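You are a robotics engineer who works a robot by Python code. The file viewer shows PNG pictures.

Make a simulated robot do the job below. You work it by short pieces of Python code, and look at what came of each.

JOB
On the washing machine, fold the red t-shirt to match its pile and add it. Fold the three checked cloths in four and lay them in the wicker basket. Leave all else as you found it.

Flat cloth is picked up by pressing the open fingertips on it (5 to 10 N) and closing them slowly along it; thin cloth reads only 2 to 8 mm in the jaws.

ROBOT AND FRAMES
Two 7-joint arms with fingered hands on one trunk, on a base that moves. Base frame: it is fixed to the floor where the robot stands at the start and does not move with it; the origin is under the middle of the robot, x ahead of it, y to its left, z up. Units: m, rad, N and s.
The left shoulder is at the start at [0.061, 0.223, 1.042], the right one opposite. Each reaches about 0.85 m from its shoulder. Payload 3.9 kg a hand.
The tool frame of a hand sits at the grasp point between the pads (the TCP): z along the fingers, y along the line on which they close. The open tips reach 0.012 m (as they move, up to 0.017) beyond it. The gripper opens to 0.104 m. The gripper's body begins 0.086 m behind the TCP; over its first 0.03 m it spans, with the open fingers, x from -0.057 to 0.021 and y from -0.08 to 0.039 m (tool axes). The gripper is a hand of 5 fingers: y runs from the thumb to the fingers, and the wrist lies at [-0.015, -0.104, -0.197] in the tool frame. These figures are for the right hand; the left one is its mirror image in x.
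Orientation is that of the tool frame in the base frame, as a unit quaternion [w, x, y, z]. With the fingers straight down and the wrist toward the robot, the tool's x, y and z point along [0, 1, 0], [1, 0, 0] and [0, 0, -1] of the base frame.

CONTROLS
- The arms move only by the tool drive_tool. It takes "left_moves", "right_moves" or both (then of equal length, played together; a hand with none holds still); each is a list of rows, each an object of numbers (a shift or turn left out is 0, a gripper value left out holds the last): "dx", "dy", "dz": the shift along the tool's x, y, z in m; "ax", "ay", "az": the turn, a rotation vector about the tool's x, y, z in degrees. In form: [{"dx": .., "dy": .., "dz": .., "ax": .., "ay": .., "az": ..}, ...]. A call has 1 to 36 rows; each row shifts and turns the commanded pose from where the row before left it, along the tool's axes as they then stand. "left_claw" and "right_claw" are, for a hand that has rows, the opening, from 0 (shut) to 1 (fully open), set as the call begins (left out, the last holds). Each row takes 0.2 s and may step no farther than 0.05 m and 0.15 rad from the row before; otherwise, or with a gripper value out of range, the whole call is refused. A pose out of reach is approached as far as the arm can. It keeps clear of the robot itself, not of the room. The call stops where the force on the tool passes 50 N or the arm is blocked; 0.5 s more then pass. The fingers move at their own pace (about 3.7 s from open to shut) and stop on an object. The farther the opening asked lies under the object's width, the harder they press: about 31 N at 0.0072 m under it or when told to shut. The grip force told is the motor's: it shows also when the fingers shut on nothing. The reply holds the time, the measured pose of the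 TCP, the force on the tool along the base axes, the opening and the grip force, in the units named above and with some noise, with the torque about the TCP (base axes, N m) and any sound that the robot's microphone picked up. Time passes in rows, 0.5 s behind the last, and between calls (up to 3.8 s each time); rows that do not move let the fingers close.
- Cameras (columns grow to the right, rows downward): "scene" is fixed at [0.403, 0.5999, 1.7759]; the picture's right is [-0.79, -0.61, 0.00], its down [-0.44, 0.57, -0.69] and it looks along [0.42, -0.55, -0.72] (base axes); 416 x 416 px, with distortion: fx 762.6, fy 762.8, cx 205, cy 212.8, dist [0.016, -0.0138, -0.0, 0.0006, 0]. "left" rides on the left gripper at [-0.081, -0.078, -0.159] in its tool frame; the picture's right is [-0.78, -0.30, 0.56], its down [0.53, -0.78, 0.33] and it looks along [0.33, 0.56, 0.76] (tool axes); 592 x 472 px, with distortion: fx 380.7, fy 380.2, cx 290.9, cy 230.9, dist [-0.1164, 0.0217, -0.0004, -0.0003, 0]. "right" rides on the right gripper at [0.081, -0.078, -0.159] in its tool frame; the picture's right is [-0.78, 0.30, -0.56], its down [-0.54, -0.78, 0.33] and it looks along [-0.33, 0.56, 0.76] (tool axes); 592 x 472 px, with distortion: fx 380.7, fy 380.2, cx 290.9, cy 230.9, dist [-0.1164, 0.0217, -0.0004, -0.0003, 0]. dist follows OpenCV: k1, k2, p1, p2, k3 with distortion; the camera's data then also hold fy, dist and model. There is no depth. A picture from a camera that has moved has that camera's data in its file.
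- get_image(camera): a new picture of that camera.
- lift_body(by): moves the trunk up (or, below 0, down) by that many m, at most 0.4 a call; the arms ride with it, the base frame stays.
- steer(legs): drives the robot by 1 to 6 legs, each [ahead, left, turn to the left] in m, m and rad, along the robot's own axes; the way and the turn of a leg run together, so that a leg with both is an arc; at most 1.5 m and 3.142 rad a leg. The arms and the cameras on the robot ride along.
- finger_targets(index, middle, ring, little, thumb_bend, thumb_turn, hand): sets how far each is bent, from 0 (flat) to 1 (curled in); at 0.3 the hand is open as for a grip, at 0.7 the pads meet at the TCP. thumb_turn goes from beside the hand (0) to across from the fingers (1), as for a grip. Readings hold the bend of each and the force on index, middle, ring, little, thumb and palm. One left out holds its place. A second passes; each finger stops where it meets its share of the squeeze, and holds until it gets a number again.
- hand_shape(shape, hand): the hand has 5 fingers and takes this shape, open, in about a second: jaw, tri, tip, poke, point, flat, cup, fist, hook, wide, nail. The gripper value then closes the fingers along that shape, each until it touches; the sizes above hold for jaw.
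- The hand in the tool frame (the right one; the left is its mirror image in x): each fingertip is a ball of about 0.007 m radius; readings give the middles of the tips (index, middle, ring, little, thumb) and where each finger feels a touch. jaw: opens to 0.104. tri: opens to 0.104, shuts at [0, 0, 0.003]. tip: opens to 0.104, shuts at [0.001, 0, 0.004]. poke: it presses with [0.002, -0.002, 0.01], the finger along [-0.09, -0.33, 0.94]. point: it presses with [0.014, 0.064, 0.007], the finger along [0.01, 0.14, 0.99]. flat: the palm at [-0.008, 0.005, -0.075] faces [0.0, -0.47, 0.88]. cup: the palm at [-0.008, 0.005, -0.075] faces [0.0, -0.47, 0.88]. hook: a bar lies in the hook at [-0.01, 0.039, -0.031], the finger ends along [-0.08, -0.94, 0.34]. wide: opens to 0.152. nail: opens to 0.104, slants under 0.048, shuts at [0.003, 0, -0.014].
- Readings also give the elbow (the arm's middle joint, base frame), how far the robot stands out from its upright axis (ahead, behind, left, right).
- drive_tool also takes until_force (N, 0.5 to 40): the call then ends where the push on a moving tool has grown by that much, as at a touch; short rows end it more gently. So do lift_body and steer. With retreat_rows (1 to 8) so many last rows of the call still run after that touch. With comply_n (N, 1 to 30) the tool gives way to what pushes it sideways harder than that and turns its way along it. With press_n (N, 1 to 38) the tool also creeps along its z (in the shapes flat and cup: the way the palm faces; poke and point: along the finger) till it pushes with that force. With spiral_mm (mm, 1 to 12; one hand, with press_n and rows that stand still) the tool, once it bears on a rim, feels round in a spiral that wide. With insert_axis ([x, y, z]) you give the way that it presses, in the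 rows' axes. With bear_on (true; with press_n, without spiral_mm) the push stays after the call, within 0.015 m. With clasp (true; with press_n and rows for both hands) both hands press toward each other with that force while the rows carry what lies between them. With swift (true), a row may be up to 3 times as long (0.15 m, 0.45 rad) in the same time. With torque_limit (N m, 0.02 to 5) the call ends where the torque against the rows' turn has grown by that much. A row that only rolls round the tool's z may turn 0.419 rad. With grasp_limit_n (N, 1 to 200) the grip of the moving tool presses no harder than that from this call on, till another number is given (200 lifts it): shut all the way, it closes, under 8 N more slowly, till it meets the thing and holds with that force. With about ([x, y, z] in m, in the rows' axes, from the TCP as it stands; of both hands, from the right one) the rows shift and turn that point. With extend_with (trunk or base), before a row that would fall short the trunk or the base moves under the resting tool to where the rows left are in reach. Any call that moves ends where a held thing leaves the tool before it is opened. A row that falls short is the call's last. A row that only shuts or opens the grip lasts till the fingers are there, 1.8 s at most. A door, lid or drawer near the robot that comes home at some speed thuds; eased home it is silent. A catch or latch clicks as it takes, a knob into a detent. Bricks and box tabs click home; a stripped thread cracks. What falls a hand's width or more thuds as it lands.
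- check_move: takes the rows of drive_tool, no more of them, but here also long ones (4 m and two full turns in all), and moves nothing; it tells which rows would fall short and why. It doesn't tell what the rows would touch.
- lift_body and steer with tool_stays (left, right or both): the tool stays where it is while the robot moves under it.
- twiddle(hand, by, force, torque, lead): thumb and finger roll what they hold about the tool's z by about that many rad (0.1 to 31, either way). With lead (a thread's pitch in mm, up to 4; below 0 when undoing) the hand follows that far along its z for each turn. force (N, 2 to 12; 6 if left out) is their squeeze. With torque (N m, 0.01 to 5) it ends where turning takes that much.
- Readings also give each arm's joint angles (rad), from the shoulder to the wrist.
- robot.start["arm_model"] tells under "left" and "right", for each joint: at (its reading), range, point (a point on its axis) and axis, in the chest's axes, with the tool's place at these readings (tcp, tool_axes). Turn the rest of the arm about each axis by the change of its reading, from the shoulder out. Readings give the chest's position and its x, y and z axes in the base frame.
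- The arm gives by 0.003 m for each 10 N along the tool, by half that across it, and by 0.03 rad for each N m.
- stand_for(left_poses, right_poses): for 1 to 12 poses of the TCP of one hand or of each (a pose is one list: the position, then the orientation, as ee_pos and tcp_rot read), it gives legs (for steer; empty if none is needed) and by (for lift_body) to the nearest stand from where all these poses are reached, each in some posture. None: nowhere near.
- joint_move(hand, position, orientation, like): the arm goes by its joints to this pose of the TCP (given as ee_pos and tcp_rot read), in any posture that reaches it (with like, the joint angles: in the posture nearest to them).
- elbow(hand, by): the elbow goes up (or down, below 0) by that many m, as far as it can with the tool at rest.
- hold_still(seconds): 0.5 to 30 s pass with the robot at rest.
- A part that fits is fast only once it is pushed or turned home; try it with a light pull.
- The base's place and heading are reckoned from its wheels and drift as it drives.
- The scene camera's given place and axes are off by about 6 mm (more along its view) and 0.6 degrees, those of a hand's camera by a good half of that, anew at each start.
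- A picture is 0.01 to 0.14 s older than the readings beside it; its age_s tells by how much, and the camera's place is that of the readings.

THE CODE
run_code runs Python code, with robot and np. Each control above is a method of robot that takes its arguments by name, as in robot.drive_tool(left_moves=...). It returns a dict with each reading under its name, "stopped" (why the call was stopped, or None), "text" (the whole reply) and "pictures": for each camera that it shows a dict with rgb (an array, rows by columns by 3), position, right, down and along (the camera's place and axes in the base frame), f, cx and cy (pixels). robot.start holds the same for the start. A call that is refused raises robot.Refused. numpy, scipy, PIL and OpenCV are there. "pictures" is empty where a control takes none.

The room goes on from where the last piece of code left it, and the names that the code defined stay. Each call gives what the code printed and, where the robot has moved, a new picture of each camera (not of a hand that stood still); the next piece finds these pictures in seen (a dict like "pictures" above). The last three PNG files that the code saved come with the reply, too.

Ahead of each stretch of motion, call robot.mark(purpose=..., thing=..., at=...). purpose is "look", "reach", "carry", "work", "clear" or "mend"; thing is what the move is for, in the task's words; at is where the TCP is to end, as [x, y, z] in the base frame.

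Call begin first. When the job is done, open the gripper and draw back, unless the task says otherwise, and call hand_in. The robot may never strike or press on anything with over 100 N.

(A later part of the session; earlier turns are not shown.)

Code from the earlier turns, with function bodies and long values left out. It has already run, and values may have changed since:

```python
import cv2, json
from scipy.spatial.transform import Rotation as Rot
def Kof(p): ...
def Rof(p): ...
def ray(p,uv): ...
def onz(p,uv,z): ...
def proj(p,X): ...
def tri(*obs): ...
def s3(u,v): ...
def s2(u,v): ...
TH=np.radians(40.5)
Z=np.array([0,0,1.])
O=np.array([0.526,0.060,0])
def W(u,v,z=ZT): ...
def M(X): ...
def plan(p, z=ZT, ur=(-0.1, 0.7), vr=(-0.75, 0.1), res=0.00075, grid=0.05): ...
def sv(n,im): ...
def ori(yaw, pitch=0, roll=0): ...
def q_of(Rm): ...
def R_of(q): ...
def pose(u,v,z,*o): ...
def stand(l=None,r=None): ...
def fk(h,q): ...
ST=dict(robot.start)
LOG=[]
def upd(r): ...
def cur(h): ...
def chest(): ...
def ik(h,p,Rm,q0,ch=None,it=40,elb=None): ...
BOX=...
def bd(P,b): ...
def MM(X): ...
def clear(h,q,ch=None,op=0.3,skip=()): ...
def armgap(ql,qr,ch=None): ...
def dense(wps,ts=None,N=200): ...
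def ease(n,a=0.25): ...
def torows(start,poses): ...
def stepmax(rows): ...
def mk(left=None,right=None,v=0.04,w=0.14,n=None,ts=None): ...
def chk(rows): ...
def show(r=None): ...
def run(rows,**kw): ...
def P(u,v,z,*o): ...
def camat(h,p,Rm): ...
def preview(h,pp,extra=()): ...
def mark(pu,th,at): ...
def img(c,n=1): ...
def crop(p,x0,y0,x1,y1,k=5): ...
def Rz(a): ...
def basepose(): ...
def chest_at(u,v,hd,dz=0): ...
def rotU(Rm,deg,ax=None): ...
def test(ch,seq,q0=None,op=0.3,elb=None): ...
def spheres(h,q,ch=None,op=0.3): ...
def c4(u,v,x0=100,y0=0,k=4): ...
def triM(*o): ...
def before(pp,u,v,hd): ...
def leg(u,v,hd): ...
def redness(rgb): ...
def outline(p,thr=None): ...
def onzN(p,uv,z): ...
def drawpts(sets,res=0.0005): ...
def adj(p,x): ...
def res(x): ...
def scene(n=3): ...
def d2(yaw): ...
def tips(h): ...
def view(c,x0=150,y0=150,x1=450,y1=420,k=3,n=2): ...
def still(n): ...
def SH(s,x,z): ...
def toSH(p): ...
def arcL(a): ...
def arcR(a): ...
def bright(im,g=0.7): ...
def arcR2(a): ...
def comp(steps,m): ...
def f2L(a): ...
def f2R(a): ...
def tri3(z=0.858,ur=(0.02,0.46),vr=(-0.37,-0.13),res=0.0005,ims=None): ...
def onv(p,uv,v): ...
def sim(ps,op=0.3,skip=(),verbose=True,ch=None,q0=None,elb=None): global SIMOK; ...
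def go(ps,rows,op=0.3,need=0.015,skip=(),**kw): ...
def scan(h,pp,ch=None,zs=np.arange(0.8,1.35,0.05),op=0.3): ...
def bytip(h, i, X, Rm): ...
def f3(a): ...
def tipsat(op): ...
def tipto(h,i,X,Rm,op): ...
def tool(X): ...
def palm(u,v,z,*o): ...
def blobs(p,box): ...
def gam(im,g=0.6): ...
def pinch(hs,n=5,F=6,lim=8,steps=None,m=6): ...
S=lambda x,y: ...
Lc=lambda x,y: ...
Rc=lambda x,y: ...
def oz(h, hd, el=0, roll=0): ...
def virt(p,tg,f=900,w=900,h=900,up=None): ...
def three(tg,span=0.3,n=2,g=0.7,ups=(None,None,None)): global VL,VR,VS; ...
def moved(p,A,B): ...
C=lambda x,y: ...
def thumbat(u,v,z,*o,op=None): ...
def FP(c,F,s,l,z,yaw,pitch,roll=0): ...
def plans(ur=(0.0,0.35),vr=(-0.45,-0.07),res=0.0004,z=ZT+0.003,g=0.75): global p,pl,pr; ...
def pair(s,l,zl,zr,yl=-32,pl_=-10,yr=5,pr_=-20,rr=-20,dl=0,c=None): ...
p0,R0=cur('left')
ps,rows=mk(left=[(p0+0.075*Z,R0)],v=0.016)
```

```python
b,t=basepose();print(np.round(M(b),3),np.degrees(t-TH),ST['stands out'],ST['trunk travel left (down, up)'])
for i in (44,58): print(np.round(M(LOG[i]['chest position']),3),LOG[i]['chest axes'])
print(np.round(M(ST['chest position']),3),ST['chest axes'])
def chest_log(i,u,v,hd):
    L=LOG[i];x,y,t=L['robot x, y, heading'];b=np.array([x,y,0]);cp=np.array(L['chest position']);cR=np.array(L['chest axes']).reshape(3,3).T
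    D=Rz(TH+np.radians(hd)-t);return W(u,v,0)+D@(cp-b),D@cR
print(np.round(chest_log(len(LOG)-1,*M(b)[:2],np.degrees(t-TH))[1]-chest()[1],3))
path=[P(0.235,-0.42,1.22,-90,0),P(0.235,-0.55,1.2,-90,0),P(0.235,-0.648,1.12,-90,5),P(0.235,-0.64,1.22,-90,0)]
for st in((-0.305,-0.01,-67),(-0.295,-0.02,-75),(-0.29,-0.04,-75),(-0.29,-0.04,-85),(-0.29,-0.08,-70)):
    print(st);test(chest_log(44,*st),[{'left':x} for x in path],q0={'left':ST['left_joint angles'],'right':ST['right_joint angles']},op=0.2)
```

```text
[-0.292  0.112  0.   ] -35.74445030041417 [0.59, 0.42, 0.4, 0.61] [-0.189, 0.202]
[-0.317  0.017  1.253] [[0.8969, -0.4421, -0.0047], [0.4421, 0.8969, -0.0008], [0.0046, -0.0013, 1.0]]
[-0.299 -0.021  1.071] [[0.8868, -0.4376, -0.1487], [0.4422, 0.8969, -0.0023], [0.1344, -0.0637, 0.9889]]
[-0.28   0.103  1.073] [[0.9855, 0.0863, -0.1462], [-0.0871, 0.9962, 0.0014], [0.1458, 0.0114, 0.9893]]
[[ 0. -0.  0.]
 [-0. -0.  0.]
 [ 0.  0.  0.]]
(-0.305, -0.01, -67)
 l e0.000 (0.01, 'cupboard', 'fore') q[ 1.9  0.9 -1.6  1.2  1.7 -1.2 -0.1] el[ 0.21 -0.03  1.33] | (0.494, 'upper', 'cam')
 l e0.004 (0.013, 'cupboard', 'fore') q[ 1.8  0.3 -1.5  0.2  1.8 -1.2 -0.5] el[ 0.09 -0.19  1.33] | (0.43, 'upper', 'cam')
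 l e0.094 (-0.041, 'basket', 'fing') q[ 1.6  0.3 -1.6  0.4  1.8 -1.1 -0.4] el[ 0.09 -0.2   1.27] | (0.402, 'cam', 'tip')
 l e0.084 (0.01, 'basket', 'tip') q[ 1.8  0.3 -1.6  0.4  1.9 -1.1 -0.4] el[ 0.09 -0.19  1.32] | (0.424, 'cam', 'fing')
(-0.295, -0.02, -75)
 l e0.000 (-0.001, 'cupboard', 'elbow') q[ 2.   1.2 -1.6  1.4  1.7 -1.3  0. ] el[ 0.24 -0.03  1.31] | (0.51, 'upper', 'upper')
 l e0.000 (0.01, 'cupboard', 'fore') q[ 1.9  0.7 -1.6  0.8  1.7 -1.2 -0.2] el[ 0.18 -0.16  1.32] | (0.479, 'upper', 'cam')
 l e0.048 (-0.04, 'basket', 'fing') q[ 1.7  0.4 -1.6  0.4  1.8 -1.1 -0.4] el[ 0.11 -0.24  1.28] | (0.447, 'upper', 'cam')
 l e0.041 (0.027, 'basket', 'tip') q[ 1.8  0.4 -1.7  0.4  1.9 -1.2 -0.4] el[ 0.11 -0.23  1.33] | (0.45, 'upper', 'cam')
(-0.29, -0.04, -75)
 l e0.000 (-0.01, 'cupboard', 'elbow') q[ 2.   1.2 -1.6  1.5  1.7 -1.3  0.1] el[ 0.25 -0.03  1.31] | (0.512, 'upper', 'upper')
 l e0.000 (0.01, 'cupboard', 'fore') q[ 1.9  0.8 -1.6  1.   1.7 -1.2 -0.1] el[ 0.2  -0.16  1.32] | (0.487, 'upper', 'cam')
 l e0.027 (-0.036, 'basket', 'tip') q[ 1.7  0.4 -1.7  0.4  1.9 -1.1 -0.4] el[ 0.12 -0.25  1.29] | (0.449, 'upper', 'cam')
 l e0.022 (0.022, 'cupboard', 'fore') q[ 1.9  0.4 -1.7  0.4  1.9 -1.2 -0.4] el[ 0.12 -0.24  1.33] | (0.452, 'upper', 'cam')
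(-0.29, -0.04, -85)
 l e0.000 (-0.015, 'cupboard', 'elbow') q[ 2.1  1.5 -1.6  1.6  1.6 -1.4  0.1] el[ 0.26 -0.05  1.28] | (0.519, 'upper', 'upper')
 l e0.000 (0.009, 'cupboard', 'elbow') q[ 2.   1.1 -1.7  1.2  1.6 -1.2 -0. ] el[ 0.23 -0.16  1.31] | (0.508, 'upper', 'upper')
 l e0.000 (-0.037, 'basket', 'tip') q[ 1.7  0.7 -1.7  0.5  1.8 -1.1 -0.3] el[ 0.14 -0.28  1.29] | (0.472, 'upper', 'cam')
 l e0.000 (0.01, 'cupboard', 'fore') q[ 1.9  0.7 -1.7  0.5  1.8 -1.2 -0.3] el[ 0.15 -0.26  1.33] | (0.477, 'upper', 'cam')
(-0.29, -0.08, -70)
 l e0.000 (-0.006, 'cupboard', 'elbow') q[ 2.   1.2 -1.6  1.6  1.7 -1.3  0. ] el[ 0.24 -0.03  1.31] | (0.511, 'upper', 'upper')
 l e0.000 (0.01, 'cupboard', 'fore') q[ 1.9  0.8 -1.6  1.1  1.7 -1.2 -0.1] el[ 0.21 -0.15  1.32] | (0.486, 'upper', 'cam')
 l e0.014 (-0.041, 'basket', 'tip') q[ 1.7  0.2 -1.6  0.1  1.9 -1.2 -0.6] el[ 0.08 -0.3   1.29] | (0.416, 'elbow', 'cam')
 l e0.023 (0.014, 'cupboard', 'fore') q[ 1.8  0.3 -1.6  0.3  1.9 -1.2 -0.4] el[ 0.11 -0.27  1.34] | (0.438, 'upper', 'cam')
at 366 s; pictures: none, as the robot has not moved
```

```python
BOX.pop('basket',None)
BOX['bk_room']=([0.142,-0.525,1.095],[0.335,-0.512,1.16]);BOX['bk_wall']=([0.142,-0.708,1.095],[0.335,-0.695,1.16])
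BOX['bk_near']=([0.138,-0.708,1.095],[0.15,-0.512,1.16]);BOX['bk_far']=([0.325,-0.708,1.095],[0.338,-0.512,1.16])
print(np.round(M(O+ori(-90,0,10)[:,2]),2))
def bpath(pt,rl,yw=-88): return [P(0.2,-0.40,1.235,yw,pt,rl),P(0.232,-0.53,1.215,yw,pt,rl),P(0.235,-0.61,1.17,yw,pt,rl),P(0.235,-0.648,1.122,yw,pt,rl),P(0.235,-0.66,1.2,yw,pt-10,rl)]
for st,pt,rl in(((-0.295,-0.015,-85),-12,8),((-0.295,-0.015,-92),-8,8),((-0.295,-0.015,-80),-16,10)):
    print(st);test(chest_at(*st),[{'left':x} for x in bpath(pt,rl)],q0={'left':ST['left_joint angles'],'right':ST['right_joint angles']},op=0.2)
    print(robot.stand_for(left_poses=[list(map(float,np.r_[x[0],np.roll(Rot.from_matrix(x[1]).as_quat(),1)])) for x in bpath(pt,rl)])['text'])
```

```text
[ 0.17 -0.   -0.98]
(-0.295, -0.015, -85)
 l e0.000 (0.051, 'cupboard', 'fore') q[ 2.5  1.3 -1.4  1.6  1.5 -1.7  0.2] el[ 0.24 -0.1   1.16] | (0.514, 'upper', 'upper')
 l e0.000 (0.029, 'cupboard', 'knuck') q[ 2.4  1.  -1.5  1.2  1.4 -1.5  0. ] el[ 0.22 -0.16  1.18] | (0.505, 'upper', 'upper')
 l e0.000 (0.04, 'cupboard', 'palm') q[ 2.2  0.9 -1.5  1.   1.4 -1.3 -0. ] el[ 0.19 -0.21  1.18] | (0.497, 'upper', 'upper')
 l e0.000 (0.011, 'shelf1', 'tip') q[ 2.1  0.9 -1.5  0.9  1.4 -1.2 -0.1] el[ 0.18 -0.23  1.16] | (0.494, 'upper', 'cam')
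 l e0.000 (0.029, 'cupboard', 'knuck') q[ 2.2  0.8 -1.5  0.8  1.4 -1.1 -0.1] el[ 0.17 -0.24  1.18] | (0.492, 'upper', 'cam')
legs: [[0.075, -0.15, 0.0], [0.0, 0.0, -1.047]]
by: 0.2
(-0.295, -0.015, -92)
 l e0.000 (0.055, 'cupboard', 'fore') q[ 2.6  1.3 -1.3  1.6  1.4 -1.9  0.2] el[ 0.24 -0.14  1.15] | (0.516, 'upper', 'upper')
 l e0.000 (0.029, 'cupboard', 'knuck') q[ 2.4  1.1 -1.4  1.2  1.4 -1.6 -0. ] el[ 0.21 -0.2   1.17] | (0.51, 'upper', 'upper')
 l e0.000 (0.039, 'cupboard', 'palm') q[ 2.3  1.  -1.5  1.   1.4 -1.4 -0.1] el[ 0.19 -0.24  1.17] | (0.504, 'upper', 'upper')
 l e0.000 (0.01, 'bk_wall', 'fing') q[ 2.2  1.  -1.5  0.9  1.4 -1.3 -0.1] el[ 0.19 -0.25  1.16] | (0.503, 'upper', 'upper')
 l e0.000 (0.029, 'cupboard', 'knuck') q[ 2.3  0.9 -1.5  0.9  1.4 -1.2 -0.1] el[ 0.17 -0.26  1.18] | (0.5, 'upper', 'upper')
legs: [[0.075, -0.15, 0.0], [0.0, 0.0, -1.571]]
by: 0.1
(-0.295, -0.015, -80)
 l e0.000 (0.053, 'cupboard', 'fore') q[ 2.5  1.2 -1.4  1.6  1.5 -1.6  0.2] el[ 0.24 -0.06  1.16] | (0.513, 'upper', 'upper')
 l e0.000 (0.033, 'cupboard', 'knuck') q[ 2.3  1.  -1.5  1.2  1.4 -1.3  0.1] el[ 0.22 -0.14  1.18] | (0.502, 'upper', 'upper')
 l e0.000 (0.044, 'bk_room', 'thumbbase') q[ 2.2  0.8 -1.5  1.   1.4 -1.2 -0. ] el[ 0.19 -0.19  1.18] | (0.492, 'upper', 'upper')
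 l e0.000 (0.01, 'shelf1', 'tip') q[ 2.1  0.8 -1.5  0.9  1.4 -1.1 -0. ] el[ 0.18 -0.22  1.16] | (0.486, 'upper', 'cam')
 l e0.000 (0.032, 'cupboard', 'knuck') q[ 2.2  0.7 -1.5  0.8  1.4 -1.  -0. ] el[ 0.17 -0.22  1.18] | (0.484, 'upper', 'cam')
legs: [[0.075, -0.15, 0.0], [0.0, 0.0, -1.047]]
by: 0.2
at 366 s; pictures: scene
```

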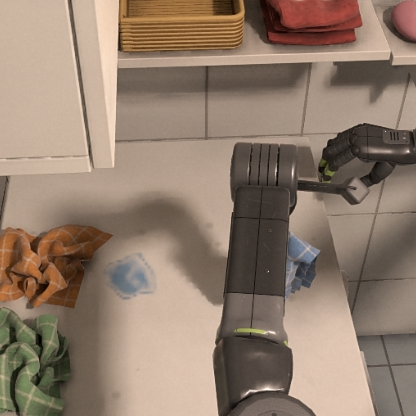

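```python
SHELF=(-0.297,-0.012,-80)
Lc=P(0.145,-0.295,1.15,-95,-12,5)
def simsteer(poses,st,op=0.3,q0=None):
    b,t=basepose();s0=np.r_[M(b)[:2],np.degrees(t-TH)];qs=q0 or {h:ST[h+'_joint angles'] for h in('left','right')}
    for a in(0,0.25,0.5,0.75,1):
        qs=test(chest_at(*(s0+a*(np.array(st)-s0))),[poses],q0=qs,op=op)
    return qs
simsteer({'left':Lc,'right':cur('right')},SHELF)
print(leg(*SHELF))
ps,rows=mk(left=[Lc],v=0.02);sim(ps,0.1);chk(rows)
```

```text
l e0.000 (0.105, 'cupboard', 'fore') q[ 2.1  0.2 -1.4  1.1  1.8 -1.1 -0.1] el[0.15 0.13 1.2 ] | r e0.000 (0.079, 'shelf2', 'elbow') q[ 1.3  1.4 -1.2  2.2  0.7 -0.5  0.8] el[-0.5  -0.4   1.04] | (0.206, 'tip', 'knuck')
 l e0.000 (0.09, 'cupboard', 'fore') q[ 2.2  0.6 -1.4  1.5  1.7 -1.1  0.1] el[0.2  0.12 1.19] | r e0.000 (0.061, 'shelf2', 'elbow') q[ 1.3  1.  -1.2  2.1  0.7 -0.6  0.8] el[-0.5  -0.42  1.  ] | (0.206, 'tip', 'knuck')
 l e0.000 (0.078, 'cupboard', 'fore') q[ 2.2  0.9 -1.4  1.7  1.7 -1.2  0.2] el[0.23 0.1  1.18] | r e0.000 (0.059, 'shelf2', 'elbow') q[ 1.4  0.7 -1.3  2.   0.7 -0.7  0.7] el[-0.49 -0.43  0.98] | (0.206, 'tip', 'knuck')
 l e0.000 (0.077, 'cupboard', 'fore') q[ 2.3  1.3 -1.4  1.9  1.7 -1.4  0.3] el[0.25 0.07 1.14] | r e0.000 (0.064, 'shelf2', 'elbow') q[ 1.4  0.4 -1.3  1.9  0.7 -0.7  0.7] el[-0.49 -0.43  0.98] | (0.206, 'tip', 'knuck')
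 l e0.000 (0.085, 'cupboard', 'fore') q[ 2.5  1.5 -1.3  2.1  1.8 -1.6  0.3] el[0.26 0.02 1.09] | r e0.000 (0.071, 'shelf2', 'elbow') q[ 1.4  0.2 -1.4  1.9  0.7 -0.7  0.6] el[-0.49 -0.42  0.98] | (0.206, 'tip', 'knuck')
[0.10521299710696665, -0.07205534036291784, -0.7724050545377601]
 sim left n 10 err 0.0001 lim 0.60 (0.103, 'cupboard', 'fore', 5) q [ 2.12  0.2  -1.4   1.1   1.8  -1.11 -0.07] elbow [0.147 0.126 1.201]
 gap (0.168, 'tip', 'fing', 0)
 check: ['every row is in reach']
at 366 s; pictures: scene
```

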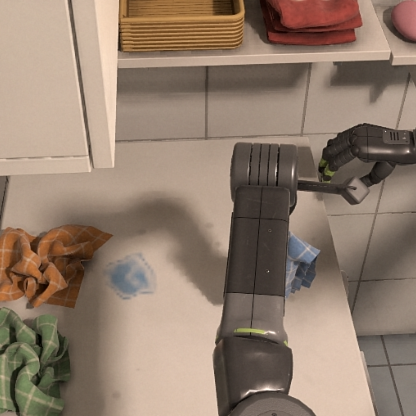

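```python
SHELF=(-0.302,-0.01,-80)
mark('carry','blue checked cloth',W(0.235,-0.648,1.122))
r=go(ps,rows,op=0.1)
if r and not r['stopped']:
    r=upd(robot.steer(legs=[leg(*SHELF)],tool_stays='both'));show(r)
    b,t=basepose();print(np.round(M(b),3),np.degrees(t-TH))
    p=scene(2);pl=img('left',2);sv('a.png',cv2.resize(p['rgb'],None,fx=2.2,fy=2.2,interpolation=cv2.INTER_CUBIC));sv('b.png',bright(cv2.resize(pl['rgb'],None,fx=1.6,fy=1.6)))
```

```text
sim left n 10 err 0.0001 lim 0.60 (0.103, 'cupboard', 'fore', 5) q [ 2.12  0.2  -1.4   1.1   1.8  -1.11 -0.07] elbow [0.147 0.126 1.201]
 gap (0.168, 'tip', 'fing', 0)
 check: ['every row is in reach']
t 367.9 stopped None
  left M [ 0.1446 -0.2959  1.1498] F [0.1, 0.1, -0.5] w 0.0 g 13.6 ff [0.1, 0.0, 0.0, 0.0, 0.0, 0.0] elb [0.149 0.127 1.2  ] q [ 2.13  0.2  -1.39  1.11  1.79 -1.11 -0.06] (0.108, 'cupboard', 'fore')
  right M [-0.0047 -0.3904  0.9256] F [0.9, 0.9, -0.8] w 0.0245 g 0.0 ff [0.0, 0.1, 0.1, 0.0, 0.1, 0.0] elb [-0.502 -0.403  1.038] q [ 1.25  1.38 -1.18  2.19  0.7  -0.48  0.83] (0.079, 'shelf2', 'elbow')
  > left joints allow a turn about the tool's z of: [0.698, -1.745]
  > stops so far: 1
t 374.8 stopped None
  left M [ 0.1473 -0.2923  1.1499] F [0.0, 0.1, -0.2] w 0.0 g 12.7 ff [0.0, 0.0, 0.0, 0.0, 0.0, 0.0] elb [0.254 0.019 1.093] q [ 2.39  1.53 -1.25  2.04  1.75 -1.64  0.29] (0.083, 'cupboard', 'fore')
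  right M [-0.0015 -0.3876  0.9259] F [1.2, 0.0, -0.6] w 0.0245 g 0.1 ff [0.1, 0.1, 0.0, 0.0, 0.0, 0.0] elb [-0.491 -0.417  0.977] q [ 1.42  0.18 -1.37  1.85  0.71 -0.68  0.64] (0.074, 'shelf2', 'elbow')
  > stops so far: 1
[-0.3   -0.013  0.   ] -79.51842584840907
at 375 s; pictures: scene, right, left, a.png, b.png
```

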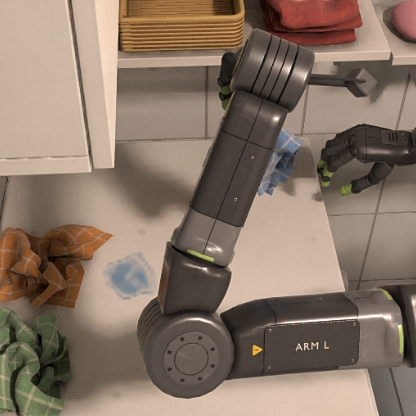

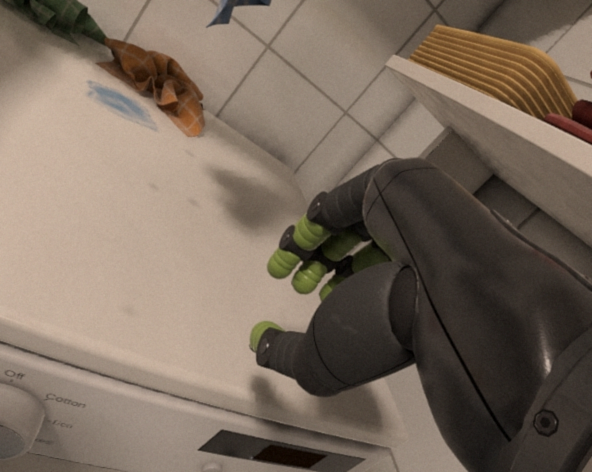

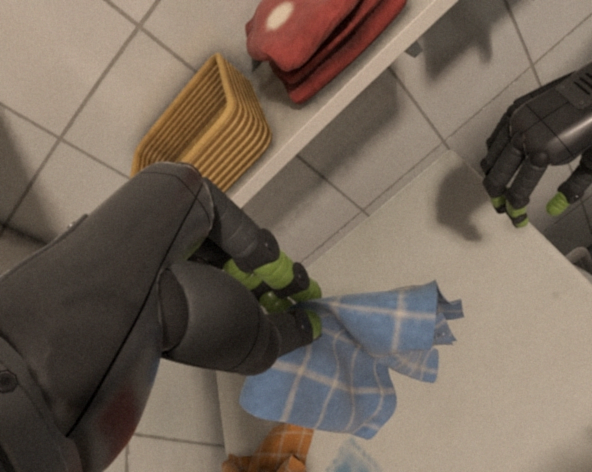

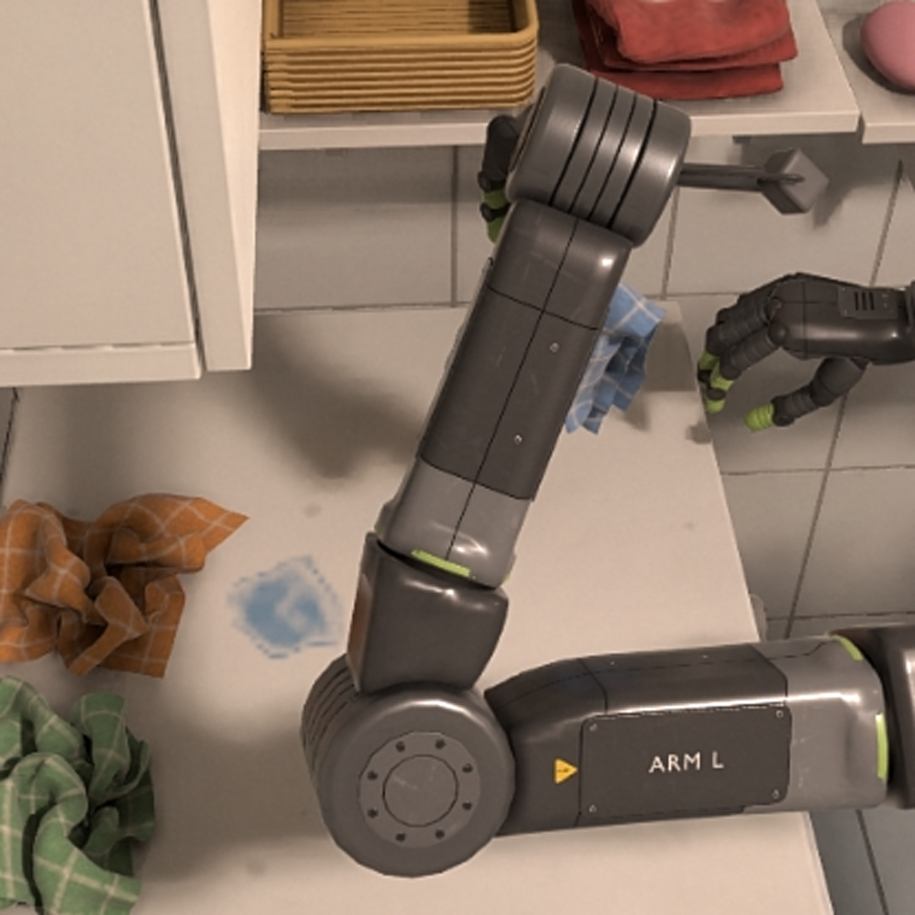

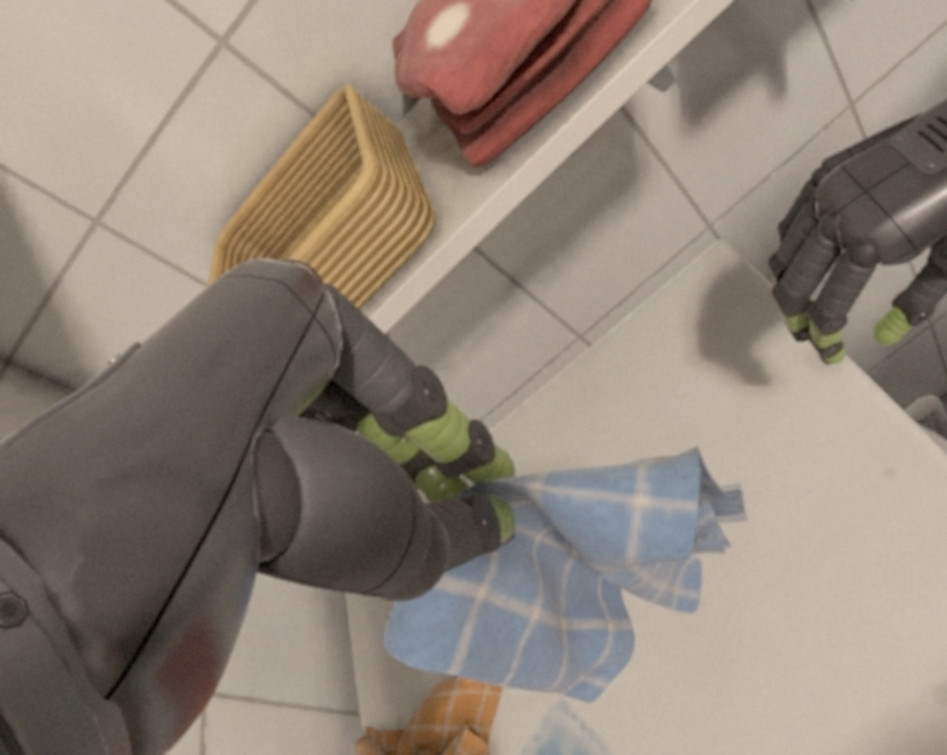

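```python
ps,rows=mk(left=[P(0.195,-0.37,1.22,-92,-11,8),P(0.228,-0.445,1.238,-90,-10,8)],v=0.02)
r=go(ps,rows,op=0.1)
p=scene(3);pl=img('left',3)
sv('a.png',bright(plan(p,1.158,(0.05,0.4),(-0.75,-0.42),0.0004)))
sv('b.png',bright(plan(pl,1.158,(0.05,0.4),(-0.75,-0.42),0.0004)))
```

```text
sim left n 13 err 0.0001 lim 0.31 (0.034, 'cupboard', 'knuck', 12) q [ 2.37  1.03 -1.33  1.26  1.48 -1.62  0.01] elbow [ 0.224 -0.112  1.183]
 gap (0.207, 'tip', 'knuck', 0)
 check: ['every row is in reach']
t 379.5 stopped None
  left M [ 0.2252 -0.446   1.2387] F [0.1, 0.1, -0.3] w 0.0 g 12.8 ff [0.1, 0.0, 0.0, 0.0, 0.0, 0.0] elb [ 0.222 -0.113  1.184] q [ 2.37  1.03 -1.31  1.27  1.47 -1.63  0.02] (0.037, 'cupboard', 'knuck')
  right M [-0.0016 -0.3876  0.9258] F [1.0, -0.1, -0.7] w 0.0245 g 0.1 ff [0.1, 0.1, 0.0, 0.1, 0.1, 0.0] elb [-0.491 -0.417  0.977] q [ 1.42  0.18 -1.37  1.86  0.71 -0.69  0.64] (0.073, 'shelf2', 'elbow')
  > left joints allow a turn about the tool's z of: [1.047, -2.094]
  > stops so far: 1
at 380 s; pictures: scene, left, a.png, b.png
```

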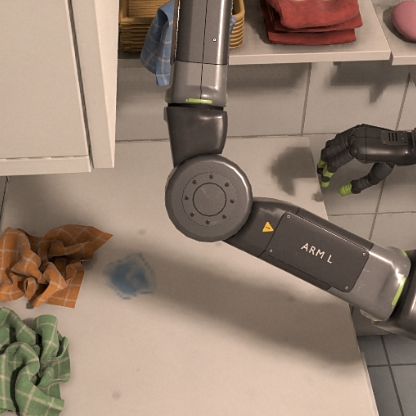

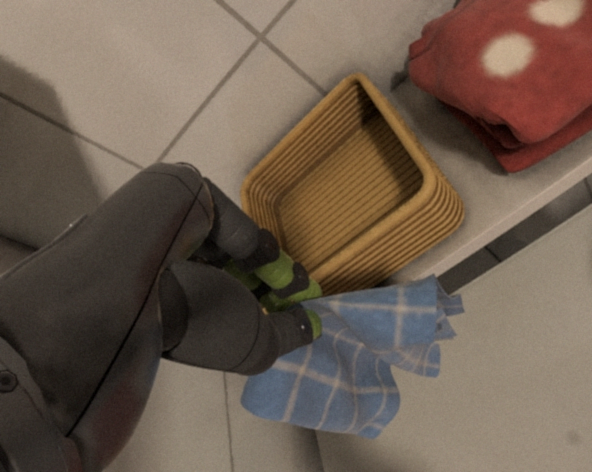

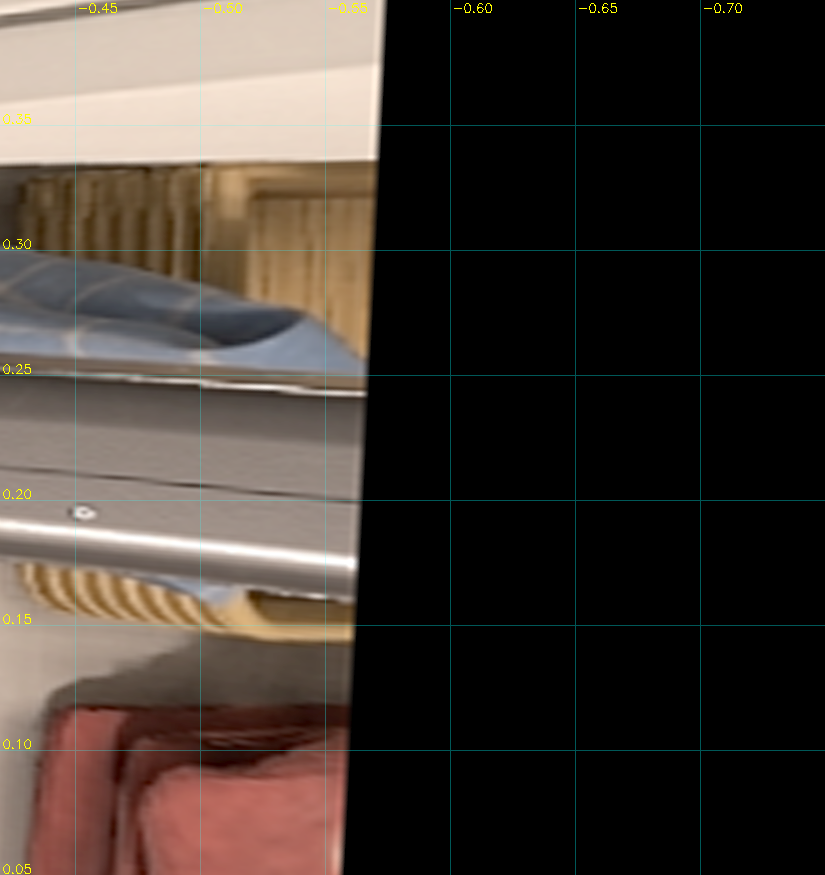

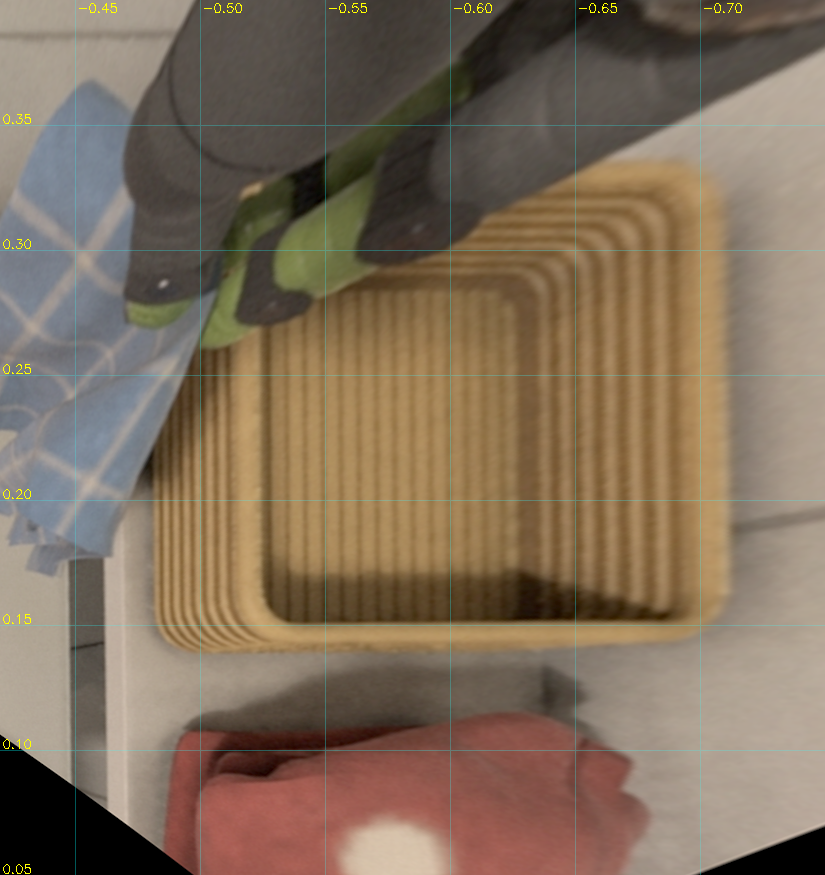

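```python
ps,rows=mk(left=[P(0.236,-0.535,1.228,-90,-10,7),P(0.238,-0.60,1.20,-90,-10,5),P(0.239,-0.640,1.168,-90,-9,3),P(0.239,-0.651,1.15,-90,-9,2)],v=0.014)
r=go(ps,rows,op=0.1,need=0.008)
pl=img('left',3)
sv('a.png',bright(cv2.resize(pl['rgb'],None,fx=1.7,fy=1.7,interpolation=cv2.INTER_CUBIC)))
sv('b.png',bright(plan(pl,1.12,(0.1,0.37),(-0.73,-0.48),0.0003)))
```

```text
sim left n 22 err 0.0149 lim 0.17 (0.021, 'cupboard', 'fore', 15) q [ 2.13  0.51 -1.42  0.35  1.6  -1.26 -0.36] elbow [ 0.122 -0.258  1.188]
 gap (0.157, 'upper', 'cam', 16)
 check: ['left hand would fall short: row 17, 18, 19 (row 17: the arm is stretched; short by 0.009 m and 0.0 rad; the last pose is in reach with the trunk moved by 0.15 m; with extend_with the robot looks for a place from which the rows are in reach)']
NOT RUN: reach
at 380 s; pictures: scene, a.png, b.png
```

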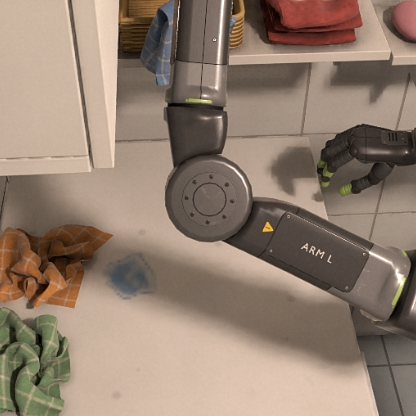

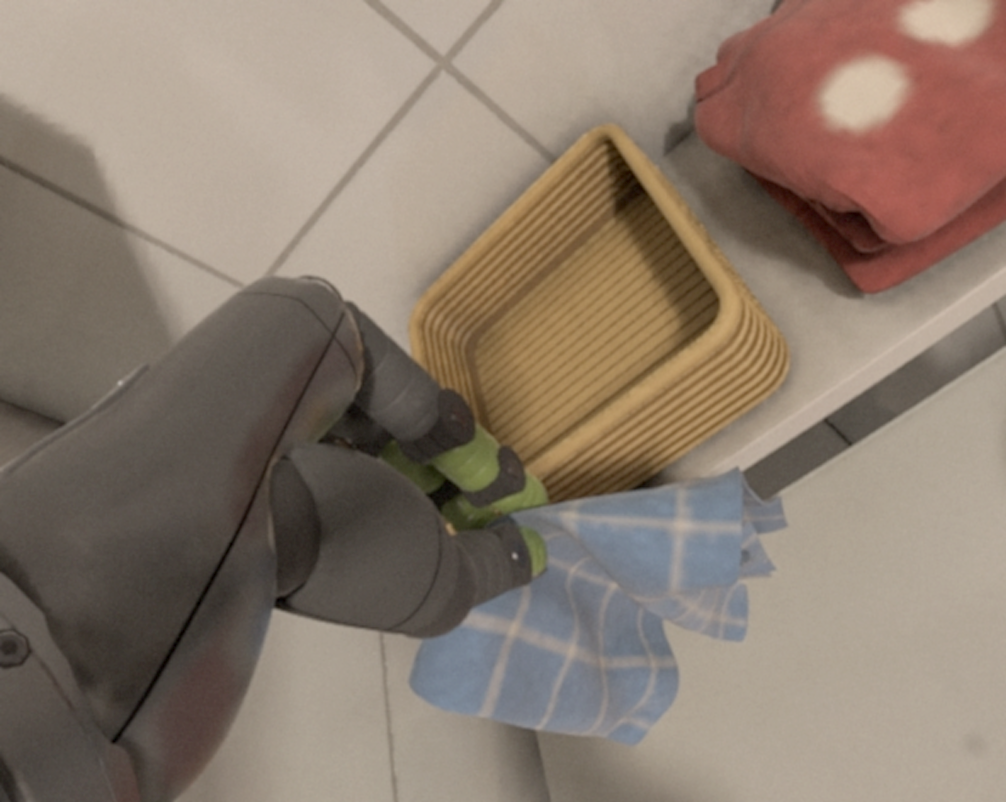

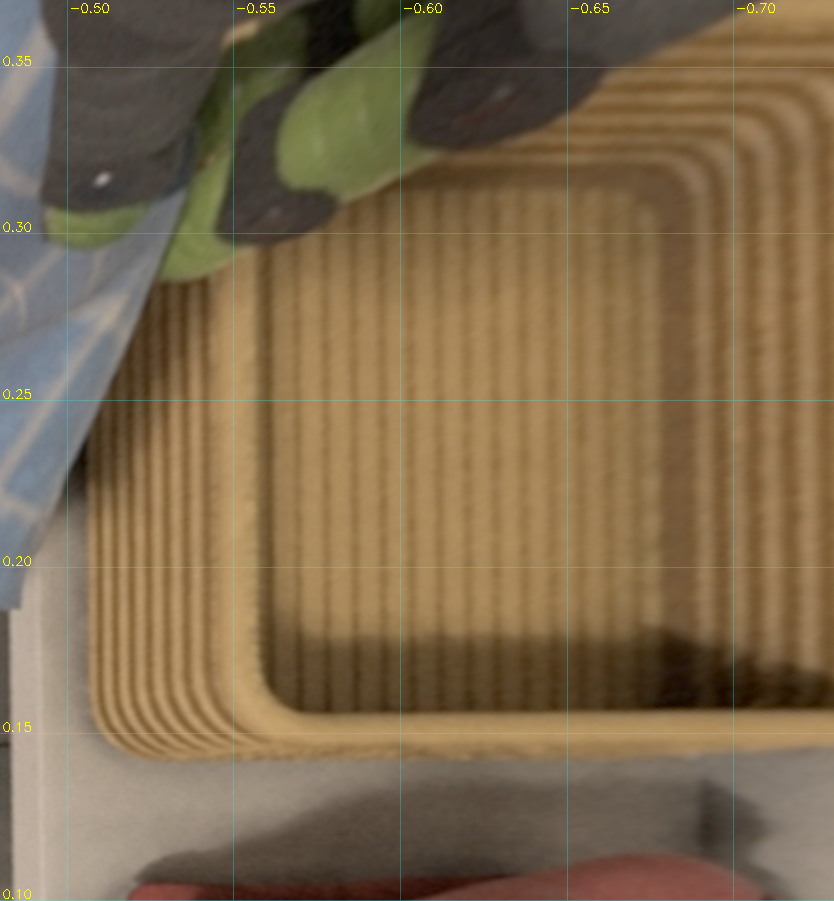

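```python
ps,rows=mk(left=[P(0.236,-0.535,1.228,-90,-12,8),P(0.239,-0.60,1.20,-90,-14,7),P(0.24,-0.641,1.168,-90,-14,7),P(0.24,-0.653,1.148,-90,-13,6)],v=0.014)
r=go(ps,rows,op=0.1,need=0.008)
pl=img('left',3)
sv('a.png',bright(cv2.resize(pl['rgb'],None,fx=1.7,fy=1.7,interpolation=cv2.INTER_CUBIC)))
sv('b.png',bright(plan(pl,1.12,(0.1,0.37),(-0.73,-0.48),0.0003)))
```

```text
sim left n 22 err 0.0002 lim 0.36 (0.022, 'bk_wall', 'tip', 21) q [ 2.11  0.52 -1.32  0.4   1.47 -1.19 -0.35] elbow [ 0.125 -0.258  1.182]
 gap (0.158, 'upper', 'cam', 20)
 check: ['every row is in reach']
t 385.1 stopped None
  left M [ 0.2398 -0.6529  1.1477] F [0.3, -0.3, -0.1] w 0.0 g 13.1 ff [0.0, 0.0, 0.1, 0.0, 0.0, 0.0] elb [ 0.13  -0.254  1.18 ] q [ 2.09  0.55 -1.28  0.45  1.42 -1.2  -0.33] (0.014, 'bk_wall', 'tip')
  right M [-0.0016 -0.3876  0.9259] F [1.0, 0.1, -0.7] w 0.0245 g 0.0 ff [0.0, 0.1, 0.0, 0.0, 0.0, 0.0] elb [-0.491 -0.417  0.977] q [ 1.42  0.18 -1.37  1.86  0.7  -0.69  0.65] (0.072, 'shelf2', 'elbow')
  > left joints allow a turn about the tool's z of: [0.0, -1.222]
  > stops so far: 1
at 385 s; pictures: scene, left, a.png, b.png
```

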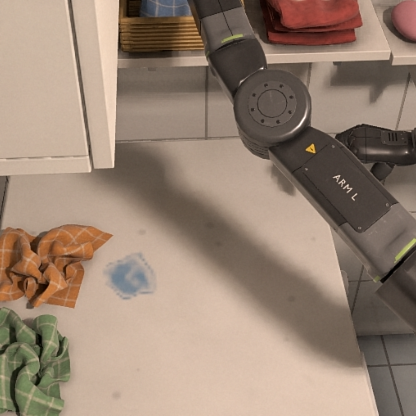

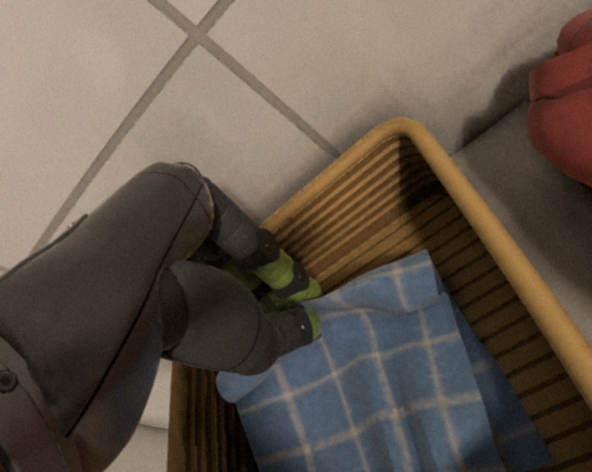

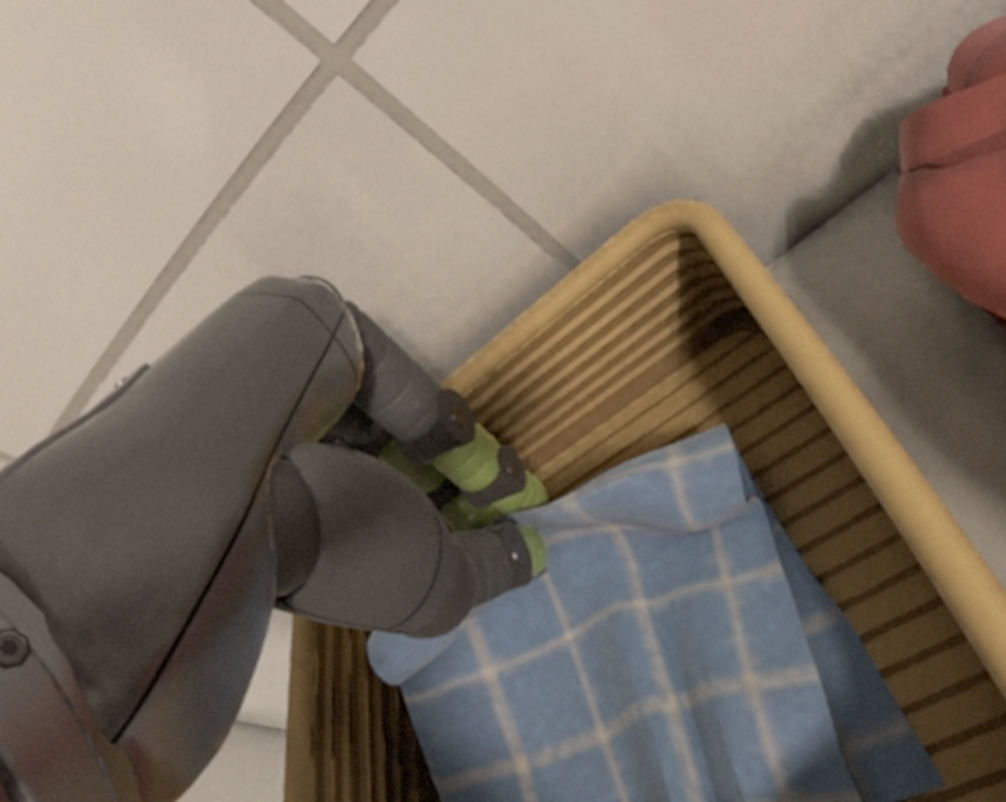

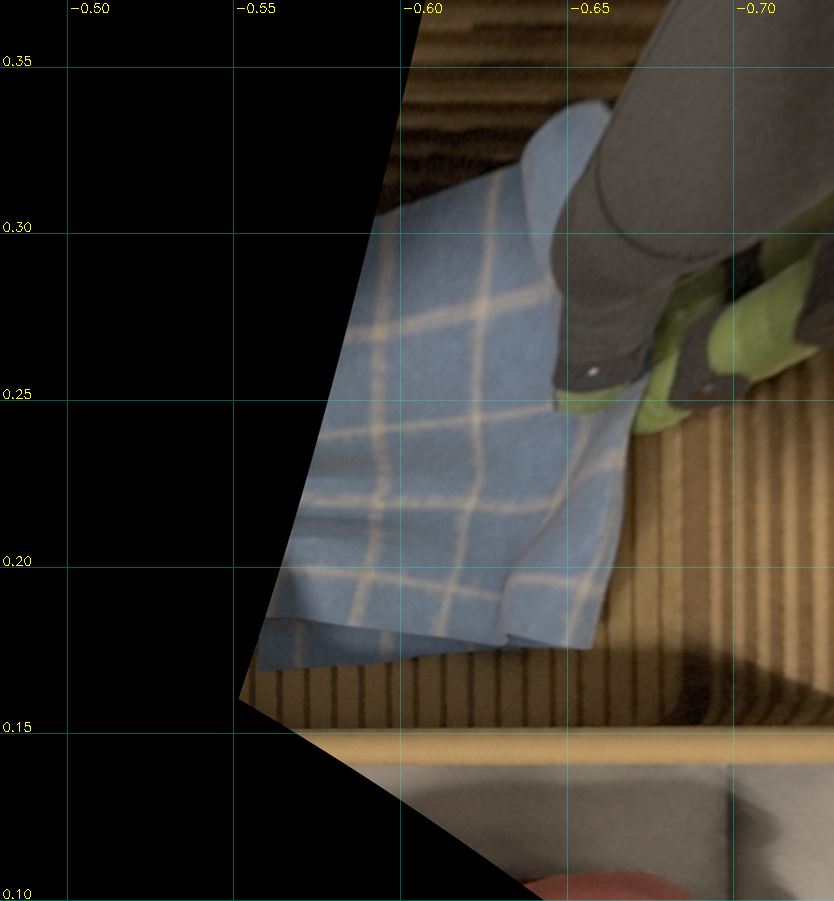

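```python
ps,rows=mk(left=[P(0.24,-0.652,1.13,-90,-15,6)],v=0.007)
r=go(ps,rows,op=0.1,need=0.005,until_force=3)
mark('clear','blue checked cloth',W(0.215,-0.56,1.245))
r=run({'left':still(3)},left_claw=0.13);show(r)
sv('a.png',bright(view('left',150,150,560,470,2.4)))
ps,rows=mk(left=[P(0.24,-0.655,1.142,-90,-19,7),P(0.239,-0.664,1.155,-90,-24,8),P(0.237,-0.664,1.18,-90,-27,9),P(0.225,-0.615,1.225,-90,-20,9),P(0.215,-0.56,1.245,-90,-12,8)],v=0.014,ts=[0,1,2,3,5,7])
sim(ps,0.13);chk(rows)
```

```text
sim left n 3 err 0.0000 lim 0.47 (0.013, 'bk_wall', 'fing', 2) q [ 2.03  0.65 -1.28  0.64  1.42 -1.15 -0.24] elbow [ 0.157 -0.241  1.157]
 gap (0.161, 'upper', 'cam', 0)
 check: ['every row is in reach']
t 386.3 stopped None
  left M [ 0.2398 -0.6502  1.1301] F [0.2, -0.1, 0.8] w 0.0 g 12.3 ff [0.0, 0.0, 0.0, 0.1, 0.1, 0.0] elb [ 0.159 -0.236  1.161] q [ 2.02  0.66 -1.3   0.66  1.44 -1.14 -0.22] (0.017, 'bk_wall', 'tip')
  right M [-0.0018 -0.3871  0.9256] F [0.9, -0.4, -0.7] w 0.0245 g 0.1 ff [0.0, 0.0, 0.1, 0.1, 0.1, 0.1] elb [-0.492 -0.415  0.979] q [ 1.41  0.18 -1.38  1.85  0.7  -0.68  0.64] (0.075, 'shelf2', 'elbow')
  > left joints allow a turn about the tool's z of: [0.175, -1.396]
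  > stops so far: 1
t 387.6 stopped None
  left M [ 0.2403 -0.6509  1.1295] F [0.1, -0.3, -0.2] w 0.0153 g 0.0 ff [0.0, 0.1, 0.0, 0.0, 0.0, 0.0] elb [ 0.159 -0.236  1.161] q [ 2.02  0.66 -1.3   0.66  1.44 -1.14 -0.22] (0.016, 'bk_wall', 'tip')
  right M [-0.0015 -0.3877  0.9258] F [0.9, -0.2, -0.6] w 0.0245 g 0.0 ff [0.1, 0.1, 0.0, 0.0, 0.0, 0.0] elb [-0.492 -0.415  0.979] q [ 1.41  0.18 -1.38  1.85  0.7  -0.68  0.64] (0.074, 'shelf2', 'elbow')
  > left joints allow a turn about the tool's z of: [0.175, -1.396]
  > stops so far: 1
 sim left n 25 err 0.0002 lim 0.55 (0.01, 'bk_wall', 'tip', 7) q [ 2.27  0.72 -1.32  0.83  1.4  -1.45 -0.11] elbow [ 0.17  -0.194  1.213]
 gap (0.167, 'upper', 'cam', 0)
 check: ['every row is in reach']
at 388 s; pictures: scene, left, a.png
```

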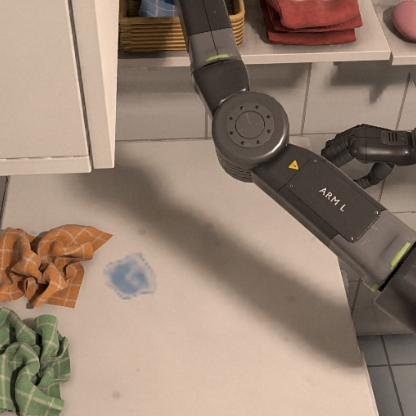

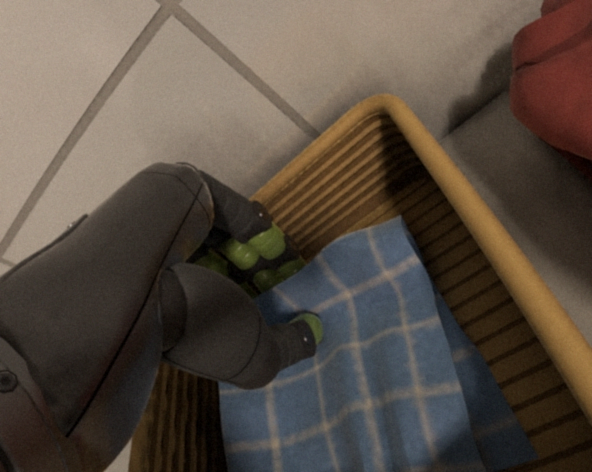

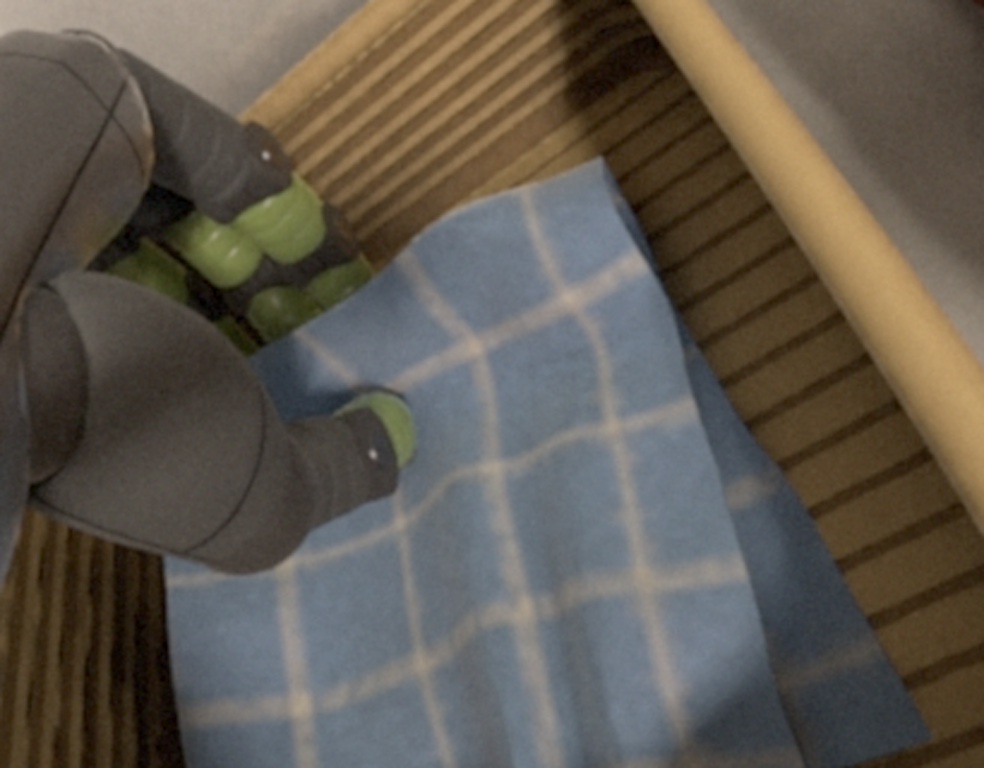

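```python
ps,rows=mk(left=[P(0.24,-0.659,1.138,-90,-20,7),P(0.239,-0.666,1.154,-90,-25,8),P(0.237,-0.664,1.18,-90,-27,9),P(0.225,-0.605,1.225,-90,-20,9),P(0.225,-0.52,1.245,-88,-10,8)],v=0.016,ts=[0,1,2,3,5,7])
r=go(ps,rows,op=0.13,need=0.006)
pl=img('left',3)
sv('a.png',bright(cv2.resize(pl['rgb'],None,fx=1.7,fy=1.7,interpolation=cv2.INTER_CUBIC)))
sv('b.png',bright(plan(pl,1.12,(0.1,0.37),(-0.73,-0.48),0.0003)))
```

```text
sim left n 25 err 0.0002 lim 0.47 (0.008, 'bk_wall', 'tip', 7) q [ 2.3   0.82 -1.33  0.97  1.4  -1.54 -0.05] elbow [ 0.189 -0.169  1.208]
 gap (0.167, 'upper', 'cam', 0)
 check: ['every row is in reach']
t 393.0 stopped None
  left M [ 0.2253 -0.52    1.2455] F [0.1, -0.3, 0.0] w 0.015 g 0.1 ff [0.0, 0.0, 0.0, 0.1, 0.0, 0.1] elb [ 0.187 -0.166  1.21 ] q [ 2.34  0.82 -1.37  0.97  1.42 -1.53 -0.05] (0.036, 'cupboard', 'fing')
  right M [-0.0016 -0.3874  0.9259] F [0.8, 0.1, -0.7] w 0.0245 g 0.1 ff [0.1, 0.0, 0.1, 0.1, 0.0, 0.0] elb [-0.491 -0.417  0.977] q [ 1.42  0.18 -1.37  1.86  0.71 -0.69  0.64] (0.073, 'shelf2', 'elbow')
  > left joints allow a turn about the tool's z of: [0.524, -1.745]
  > stops so far: 1
at 393 s; pictures: scene, left, a.png, b.png
```

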